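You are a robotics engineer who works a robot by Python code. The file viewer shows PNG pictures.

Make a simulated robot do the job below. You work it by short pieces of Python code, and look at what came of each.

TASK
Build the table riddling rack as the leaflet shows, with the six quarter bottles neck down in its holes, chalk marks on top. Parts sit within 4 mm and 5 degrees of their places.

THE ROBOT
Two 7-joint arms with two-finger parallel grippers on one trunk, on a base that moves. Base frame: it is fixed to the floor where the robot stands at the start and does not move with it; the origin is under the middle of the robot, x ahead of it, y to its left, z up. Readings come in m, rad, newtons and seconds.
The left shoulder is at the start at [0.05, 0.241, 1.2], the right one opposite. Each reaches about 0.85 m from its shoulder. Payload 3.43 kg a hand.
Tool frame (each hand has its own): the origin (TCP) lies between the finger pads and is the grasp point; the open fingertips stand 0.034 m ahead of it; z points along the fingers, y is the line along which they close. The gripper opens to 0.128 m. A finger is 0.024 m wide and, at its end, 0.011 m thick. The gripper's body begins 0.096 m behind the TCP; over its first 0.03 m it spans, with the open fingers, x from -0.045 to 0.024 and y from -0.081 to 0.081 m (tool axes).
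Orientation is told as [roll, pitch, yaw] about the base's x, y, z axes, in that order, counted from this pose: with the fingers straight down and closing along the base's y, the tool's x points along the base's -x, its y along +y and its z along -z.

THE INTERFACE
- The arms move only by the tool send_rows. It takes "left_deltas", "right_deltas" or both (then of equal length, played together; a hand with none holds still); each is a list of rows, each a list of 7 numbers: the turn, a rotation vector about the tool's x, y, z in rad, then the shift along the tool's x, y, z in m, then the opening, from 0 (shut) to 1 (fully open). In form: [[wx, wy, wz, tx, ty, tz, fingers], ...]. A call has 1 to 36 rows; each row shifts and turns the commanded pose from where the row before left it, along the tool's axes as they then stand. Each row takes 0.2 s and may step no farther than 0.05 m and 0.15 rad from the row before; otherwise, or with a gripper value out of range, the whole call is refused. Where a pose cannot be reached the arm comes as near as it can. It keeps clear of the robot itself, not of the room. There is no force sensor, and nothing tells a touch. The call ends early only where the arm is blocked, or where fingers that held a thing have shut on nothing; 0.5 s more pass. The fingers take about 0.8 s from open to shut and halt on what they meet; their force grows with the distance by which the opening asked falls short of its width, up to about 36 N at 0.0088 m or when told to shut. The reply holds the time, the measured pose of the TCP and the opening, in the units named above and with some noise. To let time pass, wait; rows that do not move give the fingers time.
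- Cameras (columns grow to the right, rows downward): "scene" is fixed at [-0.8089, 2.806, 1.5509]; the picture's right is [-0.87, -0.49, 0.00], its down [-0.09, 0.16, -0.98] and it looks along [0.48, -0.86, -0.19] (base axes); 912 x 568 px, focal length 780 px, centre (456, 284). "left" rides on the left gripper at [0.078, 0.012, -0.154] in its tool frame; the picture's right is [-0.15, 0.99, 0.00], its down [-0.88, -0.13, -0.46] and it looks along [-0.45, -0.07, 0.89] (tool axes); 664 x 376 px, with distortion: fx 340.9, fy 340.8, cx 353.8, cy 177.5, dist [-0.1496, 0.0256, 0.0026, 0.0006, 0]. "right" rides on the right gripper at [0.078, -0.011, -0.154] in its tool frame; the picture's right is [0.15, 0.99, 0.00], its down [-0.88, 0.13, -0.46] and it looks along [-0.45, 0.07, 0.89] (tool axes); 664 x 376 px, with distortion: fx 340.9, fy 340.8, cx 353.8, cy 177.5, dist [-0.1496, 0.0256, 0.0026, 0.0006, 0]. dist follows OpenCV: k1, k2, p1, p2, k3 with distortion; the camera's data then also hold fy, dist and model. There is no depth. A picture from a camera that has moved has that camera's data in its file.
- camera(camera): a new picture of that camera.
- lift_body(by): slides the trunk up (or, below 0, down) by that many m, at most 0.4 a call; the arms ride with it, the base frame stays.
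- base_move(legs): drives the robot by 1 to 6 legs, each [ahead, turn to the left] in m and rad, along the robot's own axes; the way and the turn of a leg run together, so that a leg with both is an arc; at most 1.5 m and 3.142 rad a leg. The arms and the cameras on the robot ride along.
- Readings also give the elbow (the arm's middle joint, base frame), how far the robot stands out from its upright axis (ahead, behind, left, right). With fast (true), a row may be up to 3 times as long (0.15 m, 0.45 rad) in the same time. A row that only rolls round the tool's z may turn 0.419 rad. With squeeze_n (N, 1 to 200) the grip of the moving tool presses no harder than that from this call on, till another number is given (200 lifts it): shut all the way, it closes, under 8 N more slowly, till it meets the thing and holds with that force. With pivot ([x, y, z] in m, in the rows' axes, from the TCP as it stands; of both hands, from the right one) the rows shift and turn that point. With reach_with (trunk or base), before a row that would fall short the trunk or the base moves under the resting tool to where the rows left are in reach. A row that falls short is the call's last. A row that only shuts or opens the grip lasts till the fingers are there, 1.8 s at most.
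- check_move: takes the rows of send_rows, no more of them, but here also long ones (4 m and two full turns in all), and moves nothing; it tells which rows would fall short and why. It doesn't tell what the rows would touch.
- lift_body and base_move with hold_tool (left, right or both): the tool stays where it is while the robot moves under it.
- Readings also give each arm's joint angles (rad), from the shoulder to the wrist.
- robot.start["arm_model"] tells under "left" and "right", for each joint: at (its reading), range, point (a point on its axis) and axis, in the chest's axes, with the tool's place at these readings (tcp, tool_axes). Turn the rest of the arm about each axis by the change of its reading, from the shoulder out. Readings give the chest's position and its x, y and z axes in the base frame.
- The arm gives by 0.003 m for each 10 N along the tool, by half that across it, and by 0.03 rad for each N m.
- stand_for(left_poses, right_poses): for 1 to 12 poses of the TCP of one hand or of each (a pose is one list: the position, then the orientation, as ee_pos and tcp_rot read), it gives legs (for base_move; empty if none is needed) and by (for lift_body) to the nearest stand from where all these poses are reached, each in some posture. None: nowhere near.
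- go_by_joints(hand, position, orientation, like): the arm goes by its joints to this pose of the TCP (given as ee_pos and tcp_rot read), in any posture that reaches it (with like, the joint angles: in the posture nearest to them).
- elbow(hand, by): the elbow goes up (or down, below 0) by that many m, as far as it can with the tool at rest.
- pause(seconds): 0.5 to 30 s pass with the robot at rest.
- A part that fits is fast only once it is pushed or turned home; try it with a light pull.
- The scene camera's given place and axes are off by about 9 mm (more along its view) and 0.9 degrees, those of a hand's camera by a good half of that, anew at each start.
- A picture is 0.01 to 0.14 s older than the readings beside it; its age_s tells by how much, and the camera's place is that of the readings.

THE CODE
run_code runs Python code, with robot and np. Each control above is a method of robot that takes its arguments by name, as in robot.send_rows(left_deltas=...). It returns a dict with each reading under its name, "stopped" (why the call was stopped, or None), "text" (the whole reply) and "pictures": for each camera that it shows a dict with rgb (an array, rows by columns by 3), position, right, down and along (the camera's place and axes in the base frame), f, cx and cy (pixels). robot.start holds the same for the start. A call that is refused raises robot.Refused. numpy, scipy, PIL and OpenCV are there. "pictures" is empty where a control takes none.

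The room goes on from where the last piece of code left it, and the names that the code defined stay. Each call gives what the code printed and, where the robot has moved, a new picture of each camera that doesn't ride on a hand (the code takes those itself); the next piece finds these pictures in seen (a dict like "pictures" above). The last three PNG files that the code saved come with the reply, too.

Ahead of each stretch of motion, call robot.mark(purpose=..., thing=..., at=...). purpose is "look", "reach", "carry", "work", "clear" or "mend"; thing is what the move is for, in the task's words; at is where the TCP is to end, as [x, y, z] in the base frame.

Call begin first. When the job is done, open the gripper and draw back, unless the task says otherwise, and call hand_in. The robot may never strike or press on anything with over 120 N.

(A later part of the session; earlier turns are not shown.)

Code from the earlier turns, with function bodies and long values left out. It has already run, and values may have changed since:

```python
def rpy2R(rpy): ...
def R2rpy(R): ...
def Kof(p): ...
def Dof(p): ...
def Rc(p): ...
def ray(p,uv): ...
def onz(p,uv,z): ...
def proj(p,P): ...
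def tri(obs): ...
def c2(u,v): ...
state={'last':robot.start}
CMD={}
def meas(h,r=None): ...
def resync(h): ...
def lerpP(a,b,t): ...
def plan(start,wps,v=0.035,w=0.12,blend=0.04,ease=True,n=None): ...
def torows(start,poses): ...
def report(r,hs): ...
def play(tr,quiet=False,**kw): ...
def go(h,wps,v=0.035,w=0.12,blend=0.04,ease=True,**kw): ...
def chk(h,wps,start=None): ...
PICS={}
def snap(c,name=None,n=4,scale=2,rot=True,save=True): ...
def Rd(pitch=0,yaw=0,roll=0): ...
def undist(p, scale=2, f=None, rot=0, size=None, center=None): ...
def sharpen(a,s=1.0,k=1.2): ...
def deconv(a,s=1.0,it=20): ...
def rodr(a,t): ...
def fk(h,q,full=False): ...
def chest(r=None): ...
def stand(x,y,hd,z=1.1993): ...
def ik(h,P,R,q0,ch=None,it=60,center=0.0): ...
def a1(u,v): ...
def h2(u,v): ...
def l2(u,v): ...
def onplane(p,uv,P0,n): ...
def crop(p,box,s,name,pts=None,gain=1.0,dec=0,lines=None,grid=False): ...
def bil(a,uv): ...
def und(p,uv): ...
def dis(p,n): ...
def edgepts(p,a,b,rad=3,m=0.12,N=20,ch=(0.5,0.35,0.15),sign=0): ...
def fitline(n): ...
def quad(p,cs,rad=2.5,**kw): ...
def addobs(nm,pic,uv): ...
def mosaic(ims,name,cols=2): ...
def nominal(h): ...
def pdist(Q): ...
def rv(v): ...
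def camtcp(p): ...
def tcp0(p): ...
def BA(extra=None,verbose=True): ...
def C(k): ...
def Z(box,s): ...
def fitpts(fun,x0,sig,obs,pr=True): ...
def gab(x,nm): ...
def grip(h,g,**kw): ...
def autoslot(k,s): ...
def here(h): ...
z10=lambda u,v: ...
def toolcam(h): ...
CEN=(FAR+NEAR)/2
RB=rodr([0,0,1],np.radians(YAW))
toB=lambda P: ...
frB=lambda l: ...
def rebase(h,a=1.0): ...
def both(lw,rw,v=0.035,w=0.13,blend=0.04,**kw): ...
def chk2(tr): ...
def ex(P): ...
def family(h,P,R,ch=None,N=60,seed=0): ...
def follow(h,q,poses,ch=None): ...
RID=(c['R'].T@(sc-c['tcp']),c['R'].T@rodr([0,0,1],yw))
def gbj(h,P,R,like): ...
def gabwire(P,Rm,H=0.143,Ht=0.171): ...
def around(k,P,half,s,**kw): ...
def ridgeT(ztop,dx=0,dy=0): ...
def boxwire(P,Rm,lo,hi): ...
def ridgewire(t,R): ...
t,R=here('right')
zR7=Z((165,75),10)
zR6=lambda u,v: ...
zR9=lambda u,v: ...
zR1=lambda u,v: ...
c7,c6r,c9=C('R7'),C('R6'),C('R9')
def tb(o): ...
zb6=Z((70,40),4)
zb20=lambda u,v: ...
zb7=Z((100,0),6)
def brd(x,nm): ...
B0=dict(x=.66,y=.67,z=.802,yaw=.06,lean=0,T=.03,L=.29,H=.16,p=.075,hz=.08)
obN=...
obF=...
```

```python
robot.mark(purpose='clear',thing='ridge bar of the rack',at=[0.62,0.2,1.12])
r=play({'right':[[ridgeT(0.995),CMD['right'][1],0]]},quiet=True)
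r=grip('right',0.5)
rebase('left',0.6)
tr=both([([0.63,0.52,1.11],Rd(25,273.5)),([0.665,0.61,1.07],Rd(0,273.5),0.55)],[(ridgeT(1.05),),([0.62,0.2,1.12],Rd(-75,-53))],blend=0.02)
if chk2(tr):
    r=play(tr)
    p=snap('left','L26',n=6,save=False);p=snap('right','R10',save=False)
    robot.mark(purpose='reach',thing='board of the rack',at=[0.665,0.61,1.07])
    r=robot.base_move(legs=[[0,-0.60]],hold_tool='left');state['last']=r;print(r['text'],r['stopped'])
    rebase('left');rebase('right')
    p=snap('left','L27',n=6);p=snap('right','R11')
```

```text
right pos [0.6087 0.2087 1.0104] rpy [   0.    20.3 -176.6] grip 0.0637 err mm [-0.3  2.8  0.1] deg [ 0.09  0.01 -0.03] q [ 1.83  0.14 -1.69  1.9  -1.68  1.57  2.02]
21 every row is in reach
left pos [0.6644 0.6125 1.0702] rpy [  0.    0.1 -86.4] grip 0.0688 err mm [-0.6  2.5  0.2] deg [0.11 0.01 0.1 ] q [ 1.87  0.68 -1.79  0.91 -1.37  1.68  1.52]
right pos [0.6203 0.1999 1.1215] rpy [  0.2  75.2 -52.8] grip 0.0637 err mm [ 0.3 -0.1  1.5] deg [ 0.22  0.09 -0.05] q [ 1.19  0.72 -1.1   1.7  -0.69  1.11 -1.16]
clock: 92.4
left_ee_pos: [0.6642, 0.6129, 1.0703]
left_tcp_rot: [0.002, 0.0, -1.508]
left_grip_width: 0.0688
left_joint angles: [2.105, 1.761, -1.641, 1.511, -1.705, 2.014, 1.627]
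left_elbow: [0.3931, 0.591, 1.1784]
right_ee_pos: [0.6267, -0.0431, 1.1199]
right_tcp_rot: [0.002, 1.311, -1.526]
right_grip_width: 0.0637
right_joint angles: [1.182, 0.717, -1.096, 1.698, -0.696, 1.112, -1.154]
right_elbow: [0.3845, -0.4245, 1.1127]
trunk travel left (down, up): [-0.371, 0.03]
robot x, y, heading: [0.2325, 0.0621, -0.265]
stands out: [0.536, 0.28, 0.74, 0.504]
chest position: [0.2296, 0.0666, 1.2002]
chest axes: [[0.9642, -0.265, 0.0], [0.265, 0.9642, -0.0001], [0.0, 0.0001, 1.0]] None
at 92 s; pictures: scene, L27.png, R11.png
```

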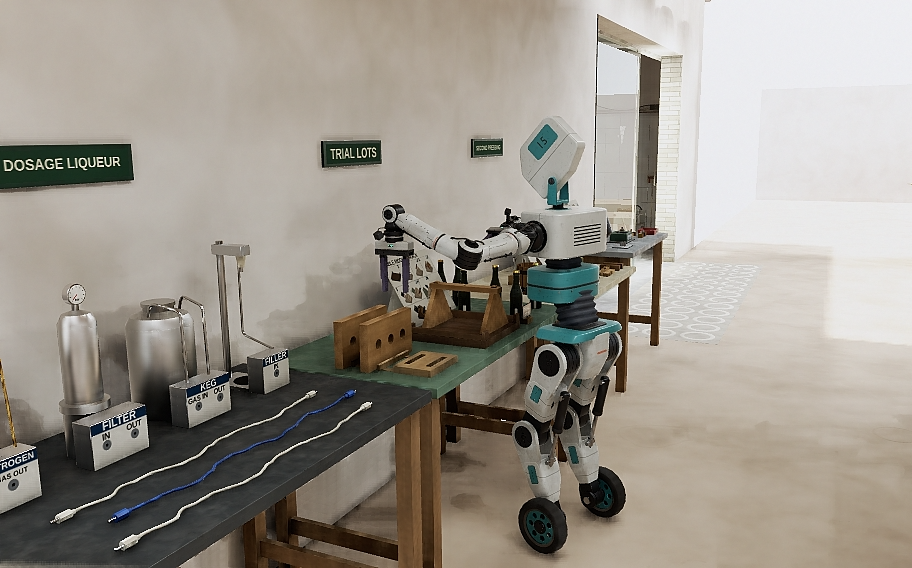

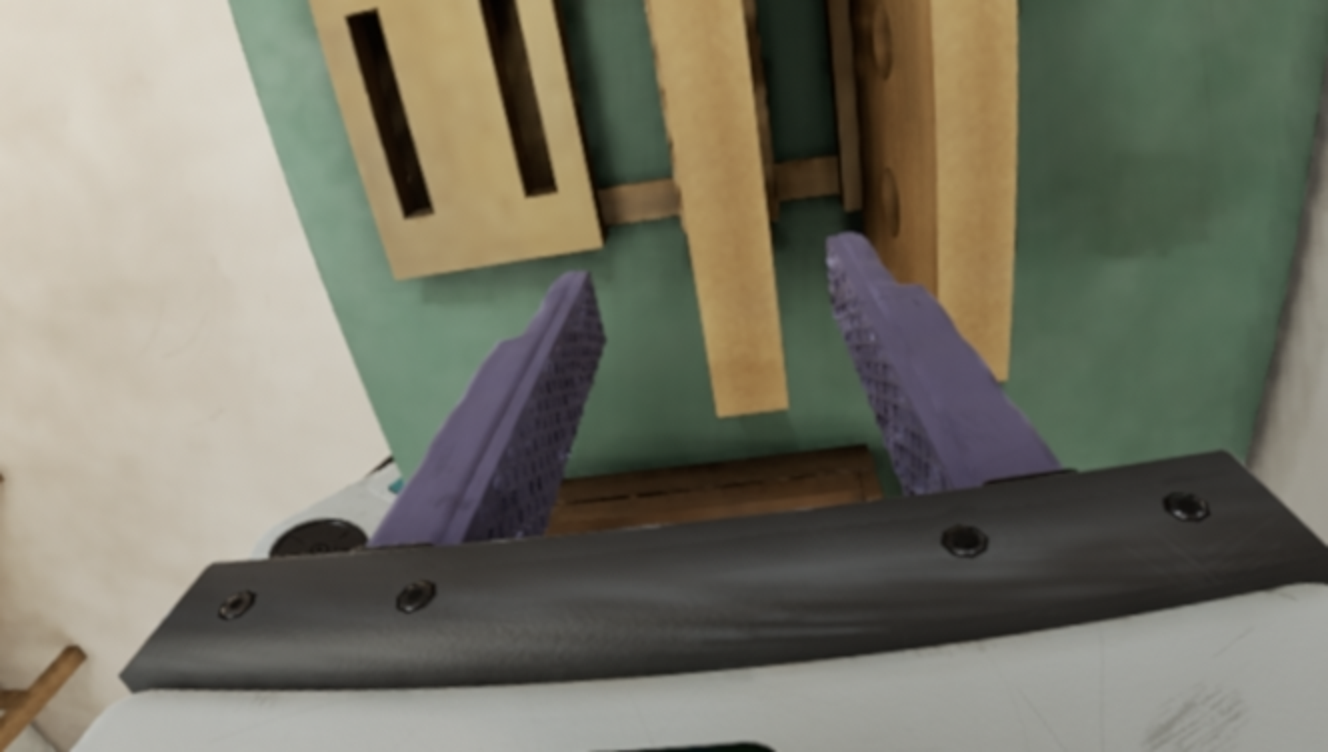

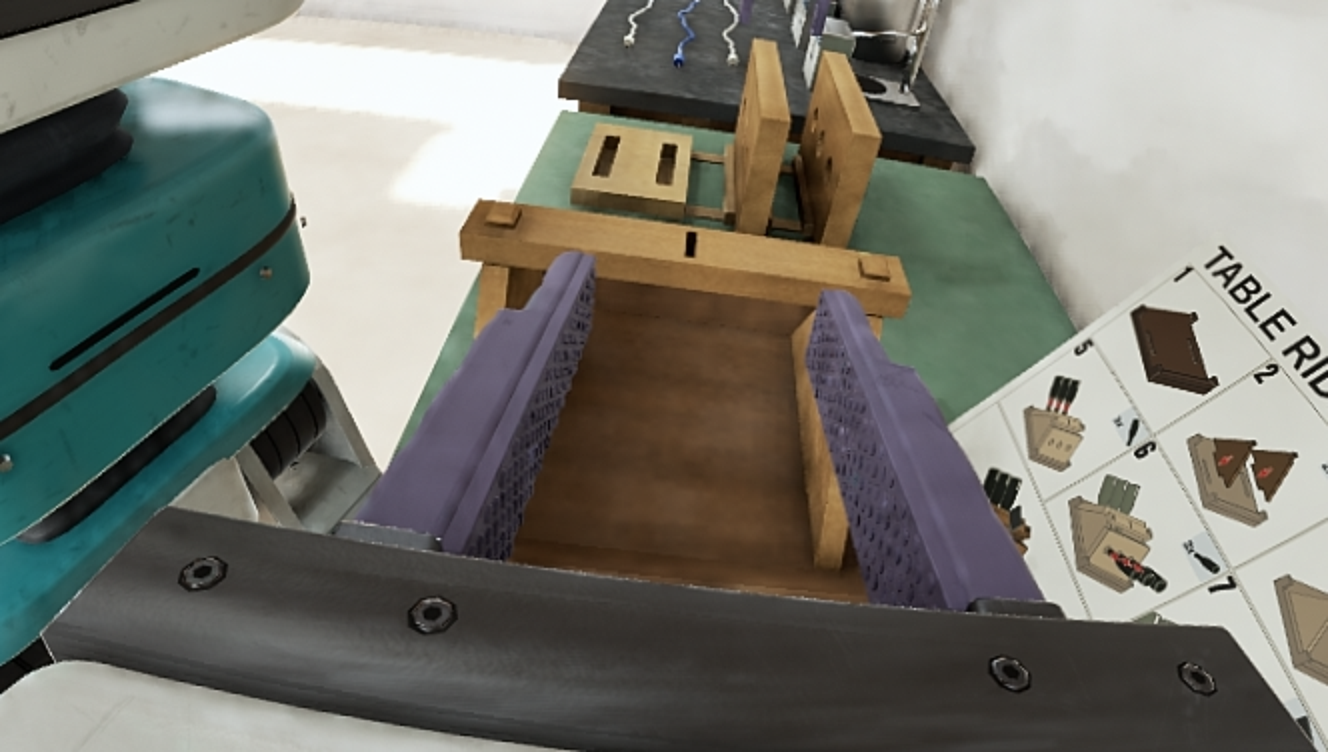

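```python
tc=toolcam('left')
for uv in ((742,247),(780,255),(793,299),(812,299),(825,325),(850,400),(882,492)): print(onplane(tc,h2(*uv),[0.012,0,0],[1,0,0]))
obN2=obN+[('L27',(-1,-1,1),h2(717,418)),('L27',(1,-1,1),h2(789,409))]
obF2=obF+[('L27',(1,-1,1),h2(1008,381))]
BN=fitpts(brd,dict(B0,z=.804,T=.032,H=.16,p=.08,hz=.08),dict(lean=.002,z=.0005,T=.0003,H=.0003,p=.0002,hz=.0005),obN2)
BF=fitpts(brd,dict(B0,x=.76,z=.804,T=.032,H=.16,p=.08,hz=.08),dict(lean=.002,z=.0005,T=.0003,H=.0003,p=.0002,hz=.0005),obF2)
g=np.array([BN['x'],BN['y'],0.946]);Rg=Rd(0,273.45)
chk('left',[([g[0],g[1],1.02],Rg),(g,)])
RW=boxwire(frB([0,0,0.1655]),RB,(-.1445,-.022,-.02),(.1445,.022,0))
crop(C('R11'),(210,0,480,180),6,'a.png',lines=RW+boxwire(np.array([BN['x'],BN['y'],.804]),RB,(-.016,-.144,0),(.016,.144,.16)));
```

```text
[0.012  0.0106 0.0354]
[0.012  0.0208 0.0236]
[ 0.012   0.021  -0.0091]
[ 0.012   0.0253 -0.0106]
[ 0.012   0.0261 -0.0256]
[ 0.012   0.0259 -0.0568]
[ 0.012   0.026  -0.0821]
{'x': (0.6678, 0.0003), 'y': (0.6699, 0.0003), 'z': (0.8043, 0.0004), 'yaw': (0.0574, 0.002), 'lean': (-0.0019, 0.0018), 'T': (0.0323, 0.0003), 'L': (0.29, 0.0006), 'H': (0.1603, 0.0003), 'p': (0.0799, 0.0002), 'hz': (0.0803, 0.0005)}
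[[0.4, -0.5], [-0.7, -0.4], [0.0, -0.2], [0.5, 0.8], [0.1, -1.4], [0.7, -0.2], [-0.2, -0.8], [-0.7, -0.2], [0.4, -1.0], [0.9, 0.5], [-0.6, -0.1], [-0.4, 0.1], [-0.2, 0.5], [-1.2, 0.5], [-1.7, 1.1], [0.7, -0.8], [0.3, -0.5]]
{'x': (0.7676, 0.0005), 'y': (0.6759, 0.0003), 'z': (0.8044, 0.0004), 'yaw': (0.0591, 0.003), 'lean': (-0.0006, 0.0018), 'T': (0.0319, 0.0003), 'L': (0.2892, 0.0008), 'H': (0.16, 0.0003), 'p': (0.08, 0.0002), 'hz': (0.08, 0.0004)}
[[-0.0, -0.3], [-0.4, -0.5], [0.8, -0.6], [0.7, 0.0], [0.1, -0.4], [-0.1, -0.1], [0.3, 0.6], [0.2, 0.5], [0.2, -0.4], [-0.6, 0.1], [-0.2, -0.0], [0.1, 0.1], [0.6, -1.2]]
3 every row is in reach
at 92 s; pictures: scene, a.png
```

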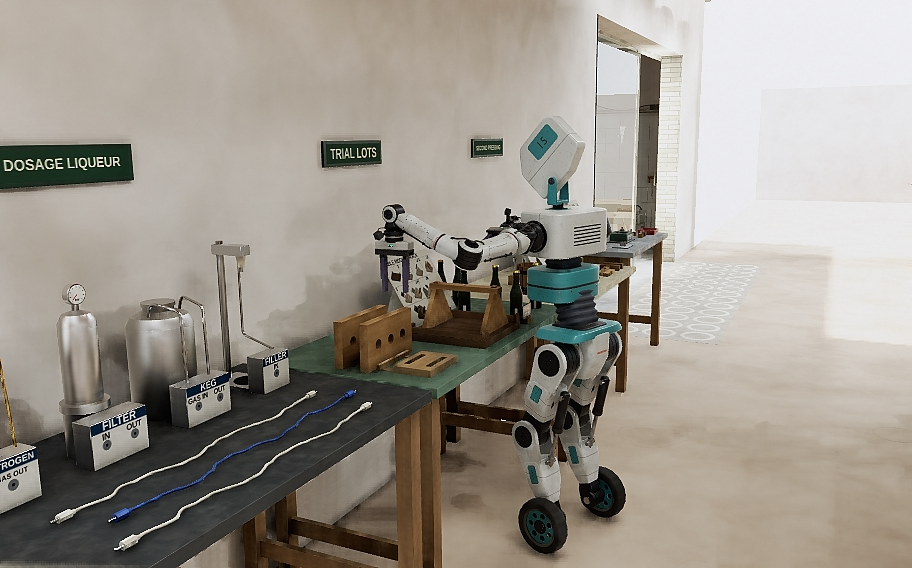

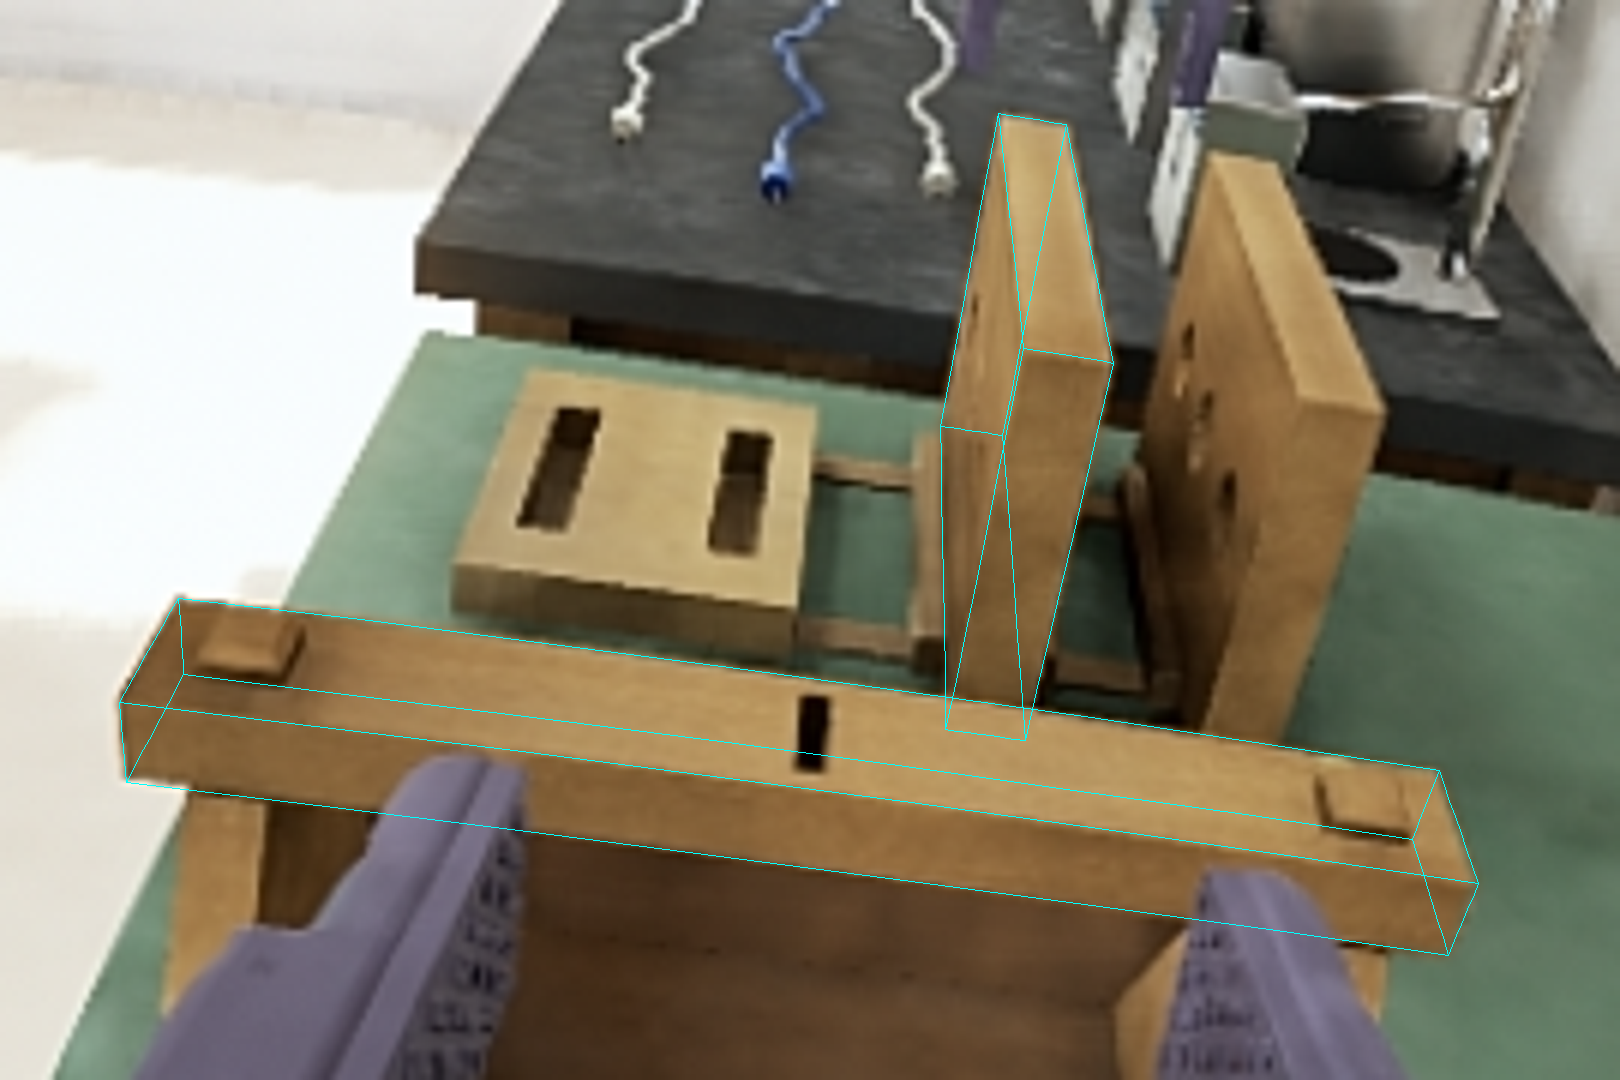

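```python
robot.mark(purpose='reach',thing='board of the rack',at=list(g))
r=go('left',[([g[0],g[1],1.02],Rg),(g,None,0.42)],blend=0.03)
t,R=here('left');print(t)
if np.abs(t-g)[:2].max()<0.004:
    r=grip('left',0)
    p=snap('left','L28');c=C('L28')
    BH=(c['R'].T@(np.array([BN['x'],BN['y'],0.804])-c['tcp']),c['R'].T@RB);print(BH)
```

```text
left pos [0.667  0.6717 0.9468] rpy [  0.1  -0.1 -86.5] grip 0.0528 err mm [-0.8  1.8  0.8] deg [-0.05 -0.12  0.09] q [ 2.    1.81 -1.91  1.32 -1.68  1.62  1.43]
[0.6678 0.6724 0.9473]
left pos [0.6661 0.6714 0.9467] rpy [  0.   -0.1 -86.6] grip 0.032 err mm [-1.7  1.5  0.7] deg [-0.06 -0.   -0.02] q [ 2.    1.81 -1.91  1.32 -1.68  1.62  1.43]
(array([-0.002 ,  0.0012,  0.1433]), array([[ 0.0001,  1.    , -0.0017],
       [ 1.    , -0.0001, -0.0004],
       [-0.0004, -0.0017, -1.    ]]))
at 95 s; pictures: scene, L28.png
```

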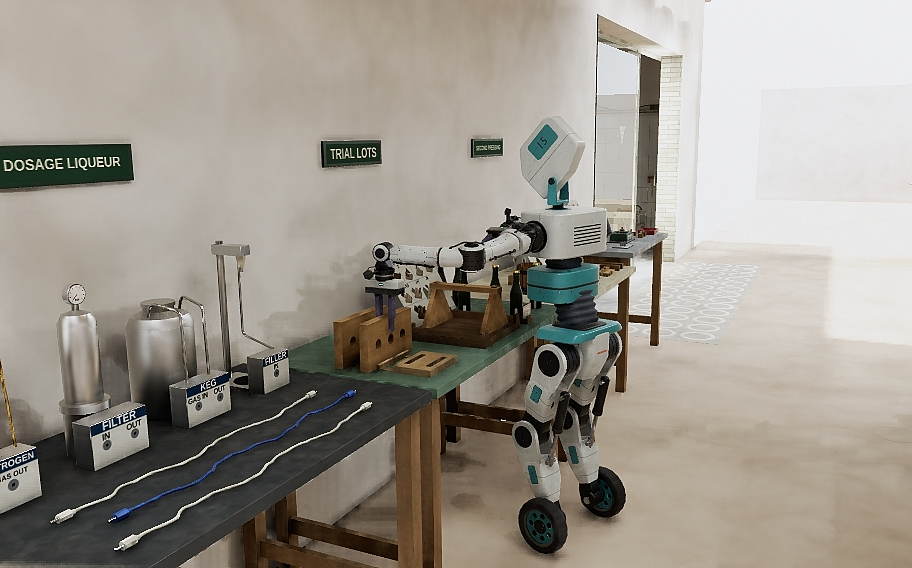

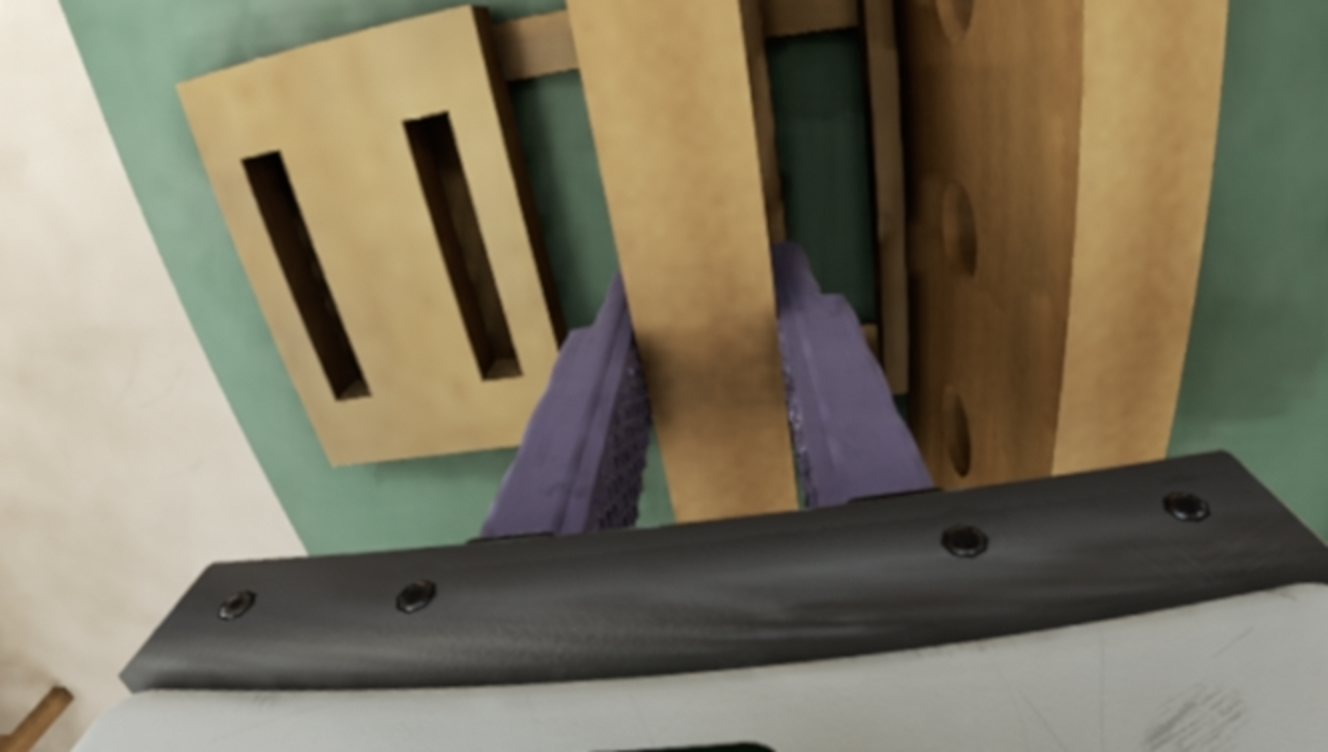

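```python
def Rlean(s,th):
    th=np.radians(th);u=np.array([0,-s*np.sin(th),np.cos(th)]);z=-u;x=np.array([1.,0,0]);return RB@np.array([x,np.cross(z,x),z]).T
def boardT(s,th,yin,zin,off,x=0):
    R=Rlean(s,th);t=np.radians(th);n=np.array([0,s*np.cos(t),np.sin(t)])
    return frB(np.array([x,s*yin,zin])+0.016*n)-R@off,R
offN=np.array([-0.002,0,0.1433])
zs=CEN[2]+0.0314
for k,uvs in (('L14',[(642,381),(651,430),(1118,318),(1112,373)]),('L5',[(857,403),(859,464)]),('L20',[(316,192),(302,245),(752,396),(729,440)])):
    print(k,[toB(onz(C(k),h2(*u),zs))[:2] for u in uvs])
print([toB(onz(C('L1'),a1(*u),zs))[:2] for u in ((68,400),(203,368),(1252,165),(1383,142))])
g=CMD['left'][0]
wp=[([g[0],g[1],1.02],),([0.595,0.57,1.03],Rd(0,268)),([0.585,0.50,1.035],Rd(0,200)),boardT(1,15,0.17,0.06,offN),boardT(1,22,0.123,0.04,offN)]
tr=plan(CMD['left'],[([g[0],g[1],0.975],)],v=0.01,ease=False)
tr+=plan(tr[-1],wp,v=0.03,w=0.1,blend=0.03)
if chk2({'left':tr+plan(tr[-1],[boardT(1,22,0.121,0.0,offN)])}):
    robot.mark(purpose='carry',thing='board of the rack',at=list(boardT(1,22,0.121,0.006,offN)[0]))
    r=play({'left':tr})
    p=snap('left','L29',n=6);p=snap('right','R12')
```

```text
L14 [array([0.1456, 0.1329]), array([0.1466, 0.1683]), array([-0.1466,  0.1309]), array([-0.1474,  0.1693])]
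L5 [array([-0.1491,  0.1311]), array([-0.1478,  0.1694])]
L20 [array([0.1475, 0.1344]), array([0.1474, 0.1707]), array([-0.1439,  0.1333]), array([-0.1471,  0.1694])]
[array([-0.1476, -0.1719]), array([-0.1479, -0.1348]), array([-0.1476,  0.1363]), array([-0.1481,  0.1712])]
33 every row is in reach
left pos [0.6118 0.2923 1.0049] rpy [ -21.7    0.  -176.5] grip 0.032 err mm [-0.7  1.9 -3.6] deg [-0.28 -0.02 -0.  ] q [ 1.62  1.1  -1.53  2.3  -1.52  2.    1.52]
at 101 s; pictures: scene, L29.png, R12.png
```

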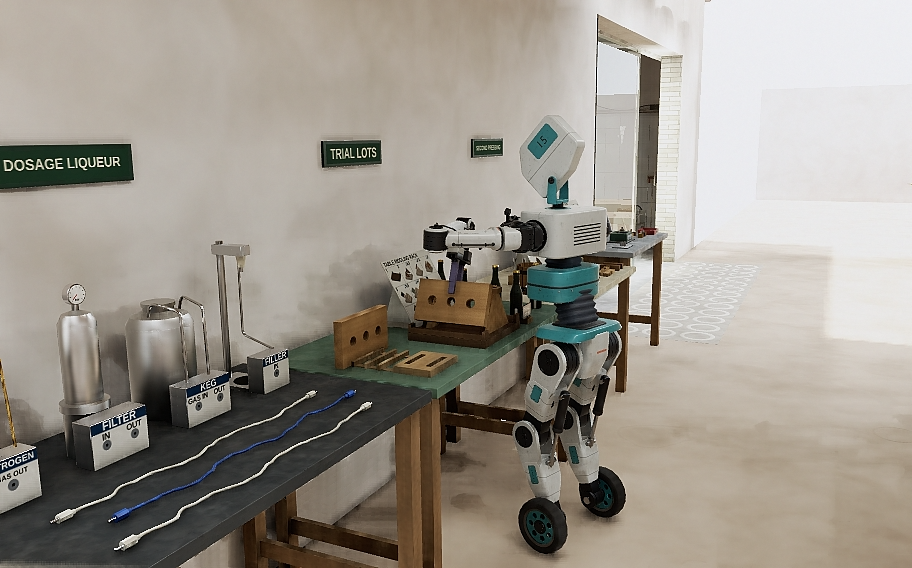

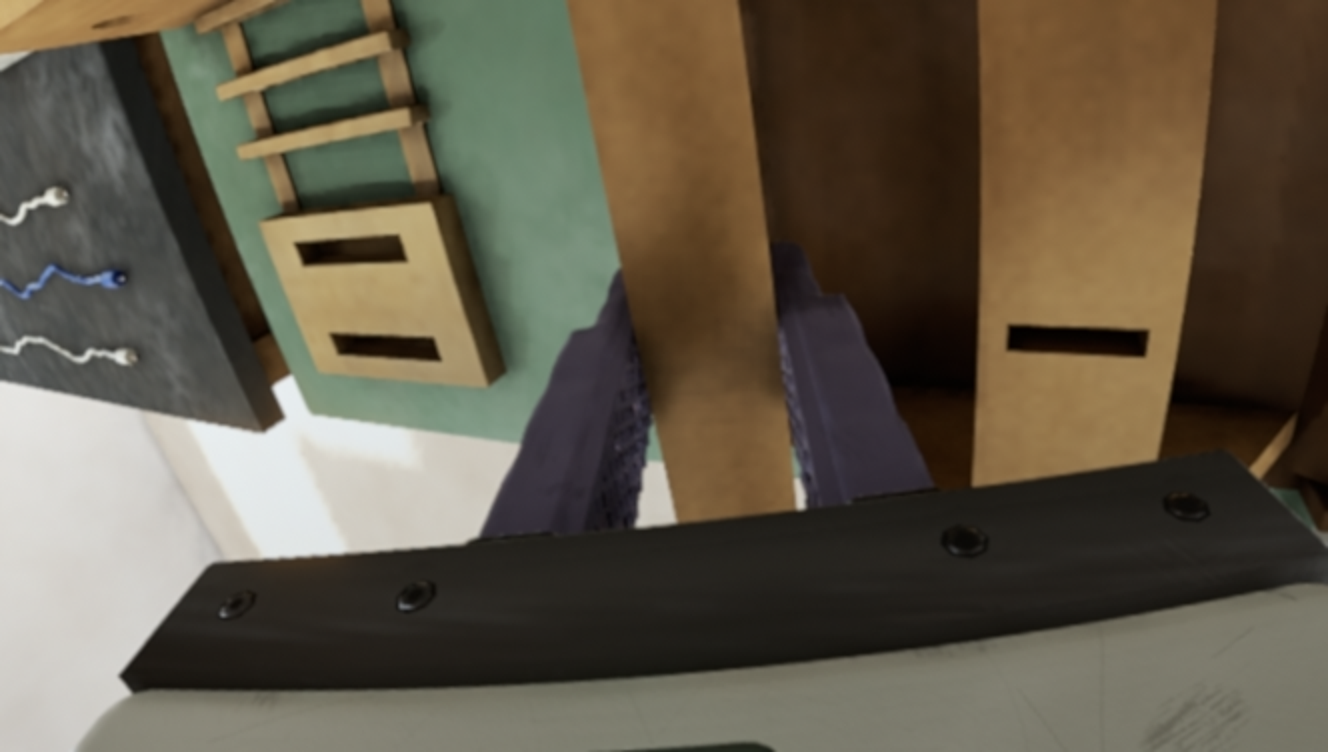

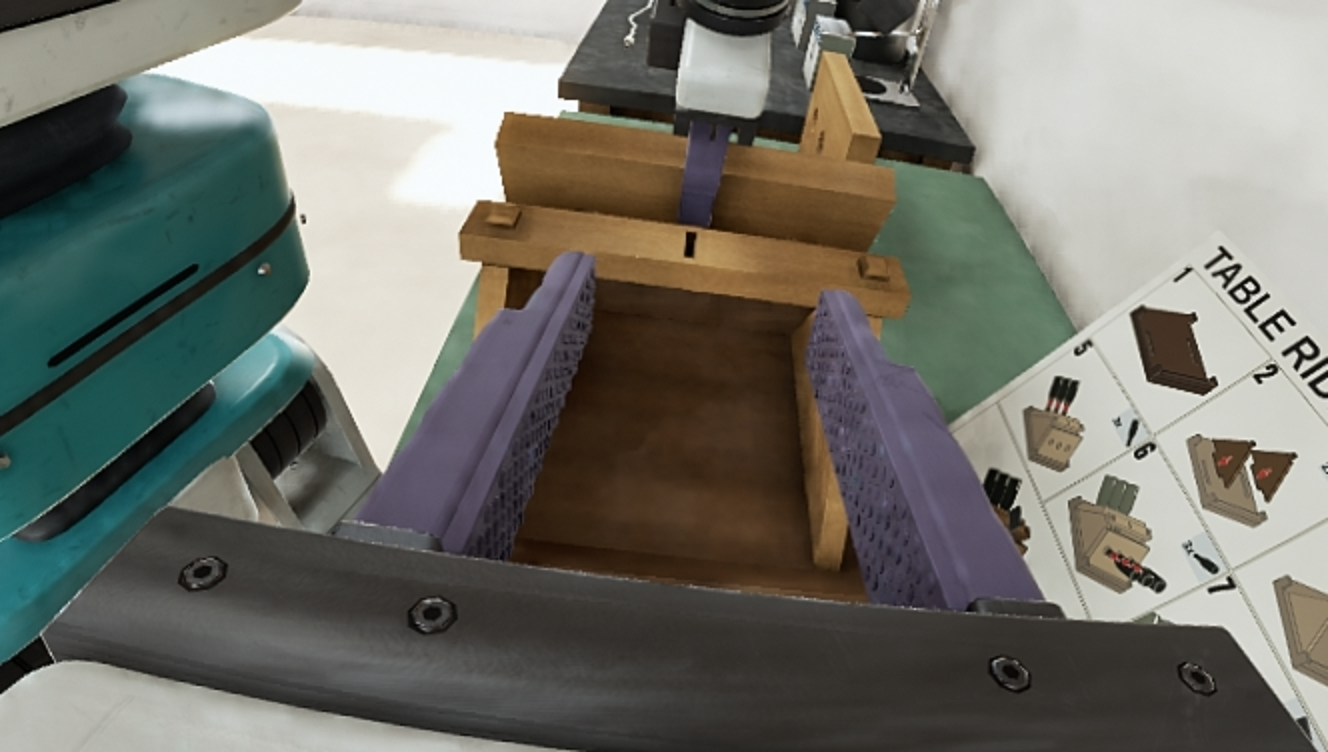

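```python
def boardwire(t,R,off,col=(255,0,0)):
    P=t+R@off;return [(l,col) for l in boxwire(P,R,(-.145,-.016,-.16),(.145,.016,0))]
def boardstate(t,R,off,s):
    P=t+R@off;n=R[:,1]*np.sign(R[1,1])*s
    print('inner bottom edge',toB(P-0.016*n),'ends',toB(P-0.016*n+0.145*R[:,0]),toB(P-0.016*n-0.145*R[:,0]),'tilt',np.degrees(np.arccos(-R[2,2])))
c=C('L29');boardstate(c['tcp'],c['R'],offN,1)
q=quad(c,[h2(1009,324),h2(1150,329),h2(1146,357),h2(1006,350)]);print('slot',np.mean([toB(onz(c,u,0.9952)) for u in q],0))
crop(C('R12'),(210,0,480,180),6,'a.png',lines=RW+boardwire(c['tcp'],c['R'],offN),gain=1.3);
```

```text
inner bottom edge [-0.0004  0.1246  0.037 ] ends [0.1446 0.1245 0.0368] [-0.1454  0.1248  0.0372] tilt 21.612784986048542
slot [-0.0001  0.0006  0.1656]
at 101 s; pictures: a.png
```

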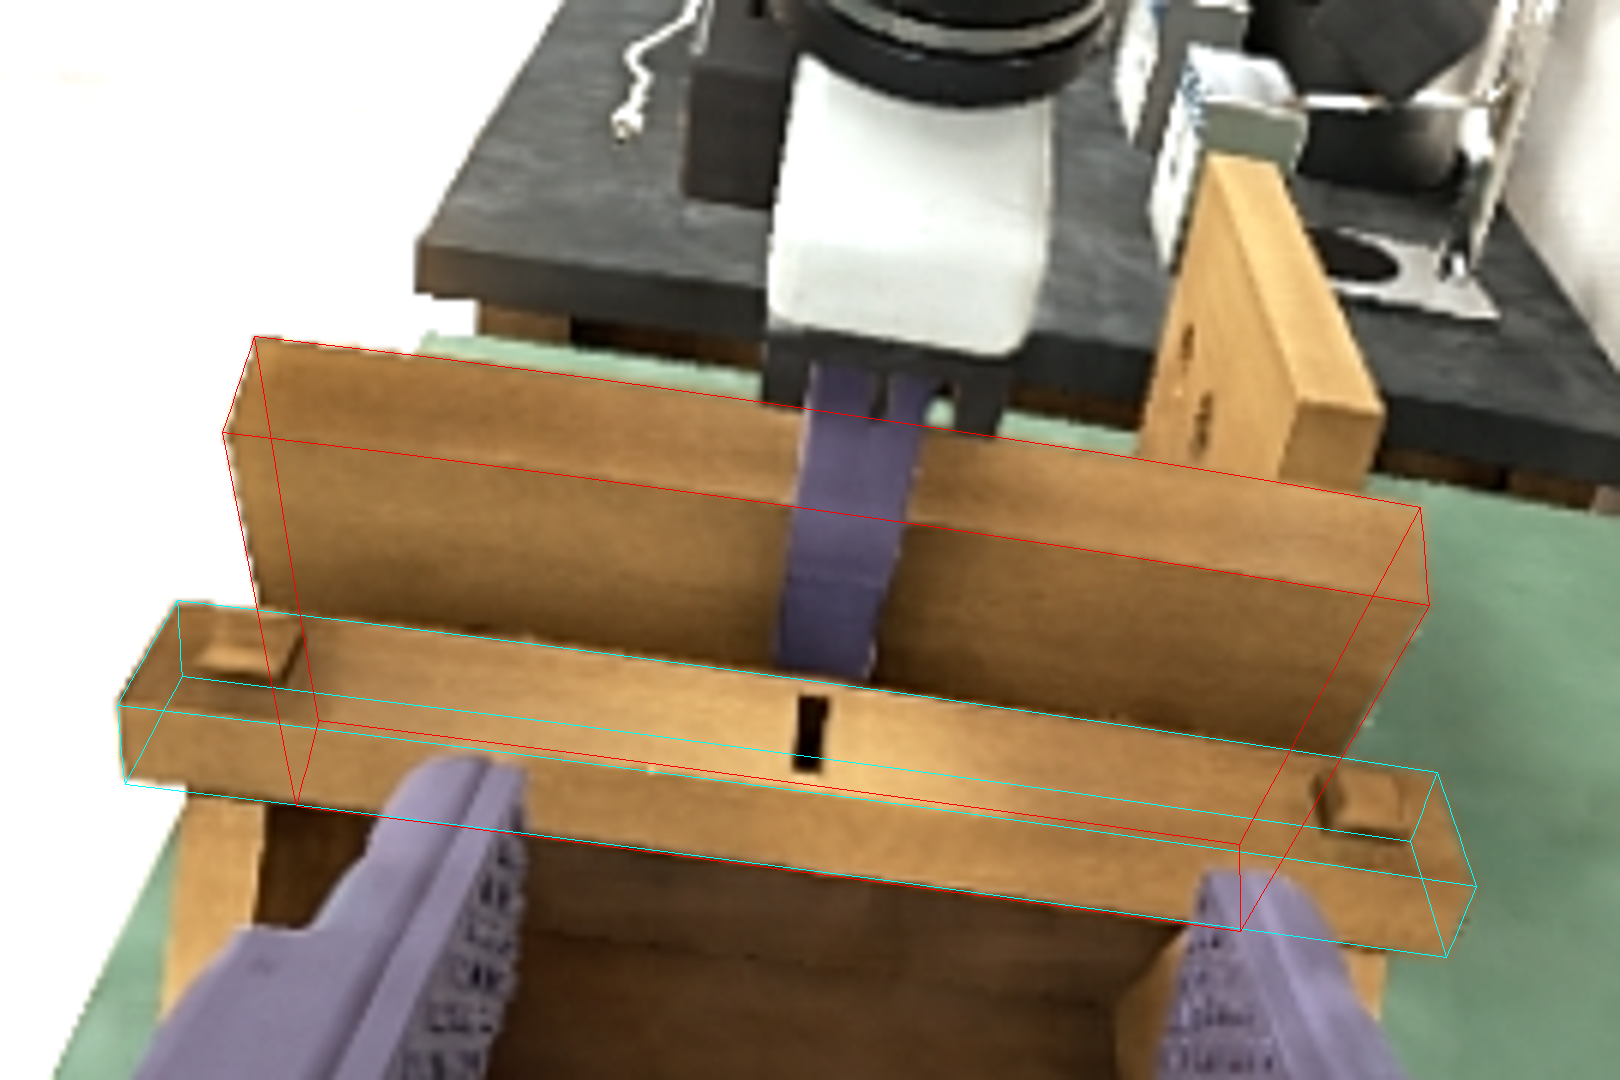

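```python
rebase('left')
r=go('left',[boardT(1,22,0.122,0.016,offN,-0.0005)],v=0.007)
t,R=here('left');boardstate(t,R,offN,1)
if abs(t[2]-CMD['left'][0][2])<0.003:
    r=go('left',[boardT(1,22,0.1212,0.001,offN,-0.0005)],v=0.005)
    t,R=here('left');boardstate(t,R,offN,1)
p=snap('left','L30',n=4);p=snap('right','R13',save=False)
crop(C('R13'),(210,0,480,180),6,'a.png',lines=RW+boardwire(t,R,offN),gain=1.3);
```

```text
left pos [0.613  0.2893 0.9862] rpy [ -22.3    0.2 -176.6] grip 0.032 err mm [ 1.  -0.1  1.7] deg [ 0.36 -0.21 -0.06] q [ 1.78  1.06 -1.78  2.29 -1.53  1.88  1.54]
inner bottom edge [0.0006 0.1229 0.0181] ends [0.1456 0.1228 0.0185] [-0.1444  0.1231  0.0177] tilt 22.435860932775498
left pos [0.6124 0.2862 0.9728] rpy [ -22.9   -0.1 -176.5] grip 0.032 err mm [ 0.3 -2.4  3.3] deg [ 0.91  0.17 -0.  ] q [ 1.74  1.05 -1.8   2.28 -1.56  1.86  1.55]
inner bottom edge [-0.0005  0.1215  0.0051] ends [0.1445 0.1216 0.0048] [-0.1455  0.1214  0.0053] tilt 22.889268052989088
at 104 s; pictures: scene, L30.png, a.png
```

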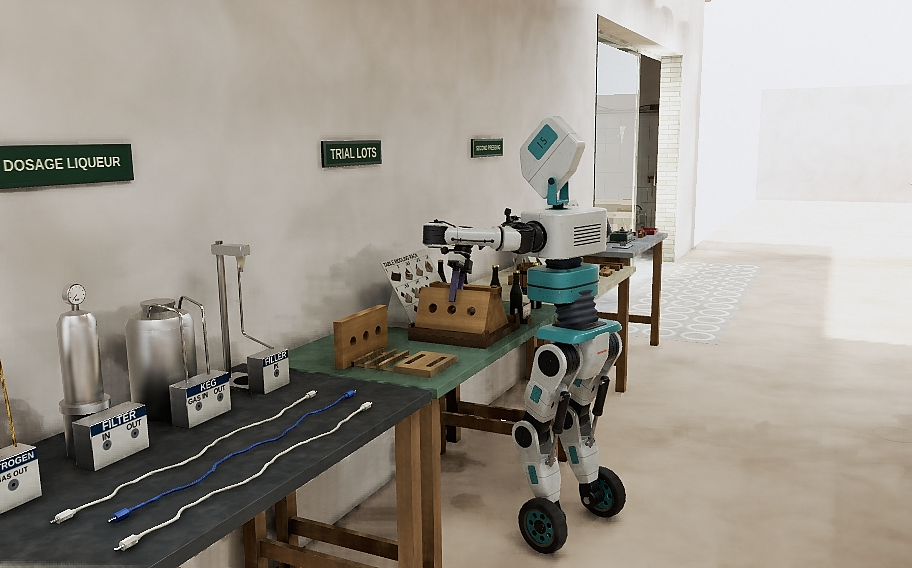

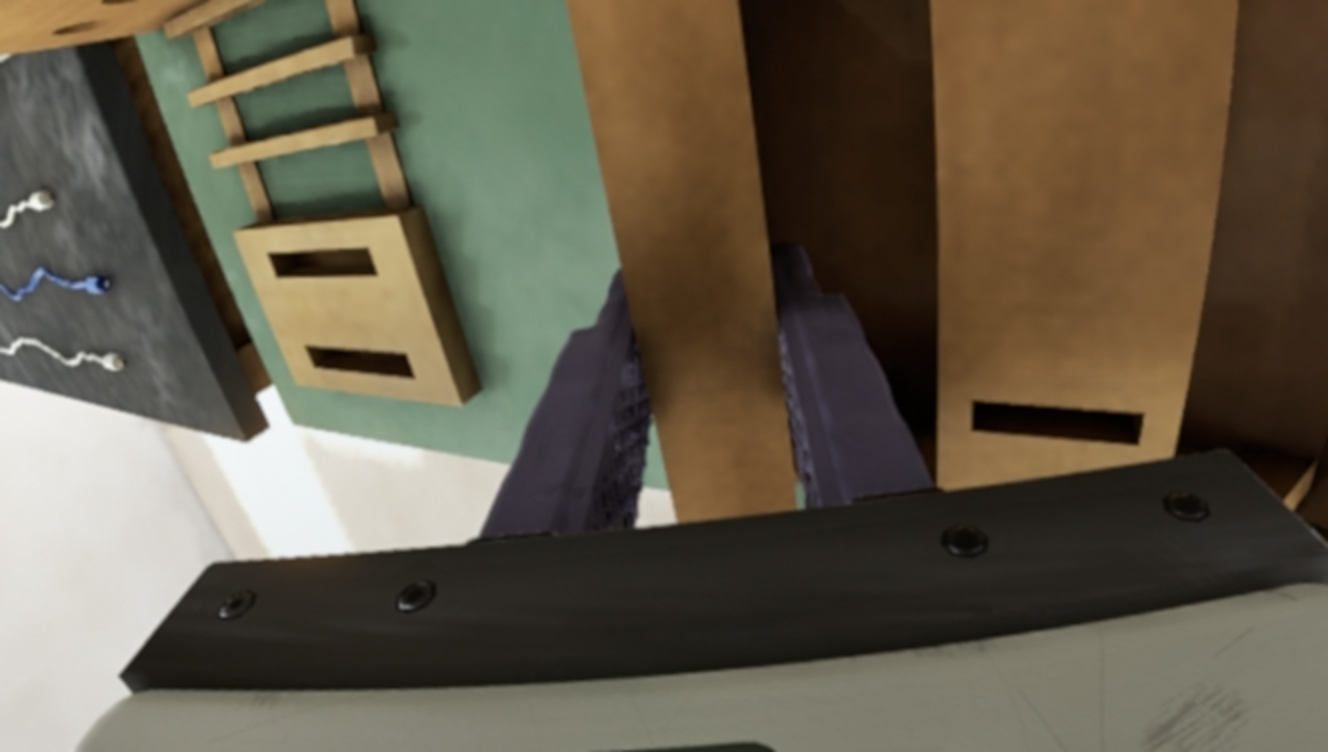

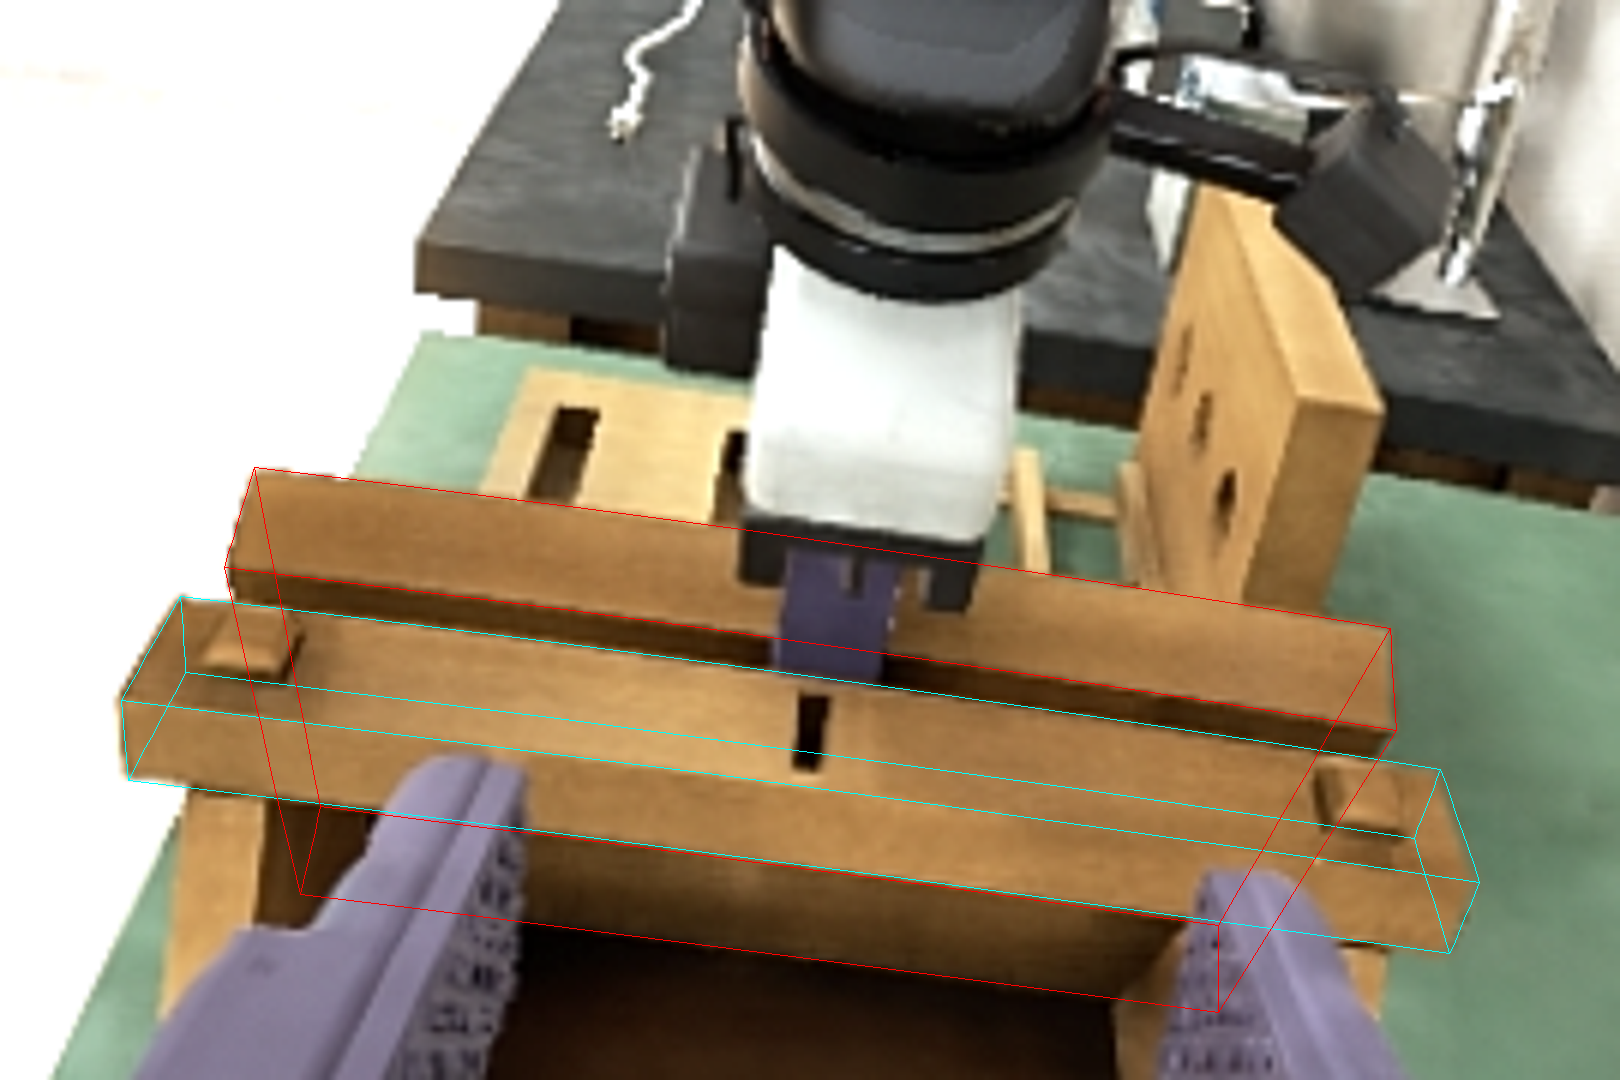

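```python
def leanpose(s,th,ph,d,w,x=0.0015):
    t,f,a=np.radians([th,ph,35])
    E=np.array([0.125,0])+0.032*np.sin(a-t)*np.array([-np.sin(a),np.cos(a)])+0.16*np.array([-np.sin(t),np.cos(t)])
    T=E+w/2*np.array([np.cos(f),np.sin(f)])+(0.034-d)*np.array([-np.sin(f),np.cos(f)])
    return frB([x,s*T[0],T[1]]),Rlean(s,ph),w/0.128
robot.mark(purpose='carry',thing='board of the rack',at=list(leanpose(1,32.5,-5,0.013,0.062)[0]))
r=grip('left',0.044/0.128);rebase('left')
wp=[leanpose(1,25,14,0.036,0.054),leanpose(1,28,2,0.02,0.062),leanpose(1,32.3,-5,0.013,0.062)]
r=go('left',wp,v=0.01,w=0.07,blend=0.005)
t,R=here('left');print(toB(t))
p=snap('left','L31',n=4);p=snap('right','R14',save=False)
def finalwire(s): 
    t,R=boardT(s,35,0.125,0,np.zeros(3));return boardwire(t,R,np.zeros(3),(255,255,0))
crop(C('R14'),(210,0,480,180),6,'a.png',lines=RW+finalwire(1),gain=1.3);
```

```text
left pos [0.6132 0.2866 0.9713] rpy [ -22.5    0.1 -176.6] grip 0.0442 err mm [ 1.1 -2.   1.8] deg [ 0.52 -0.03 -0.06] q [ 1.74  1.05 -1.8   2.29 -1.57  1.85  1.55]
left pos [0.6131 0.2765 0.9858] rpy [   5.3    0.  -176.5] grip 0.0611 err mm [ 0.3 -1.1  1.5] deg [-0.27 -0.02 -0.  ] q [ 1.74  1.46 -1.66  2.36 -1.47  1.53  1.23]
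[0.0019 0.0708 0.1563]
at 108 s; pictures: scene, L31.png, a.png
```

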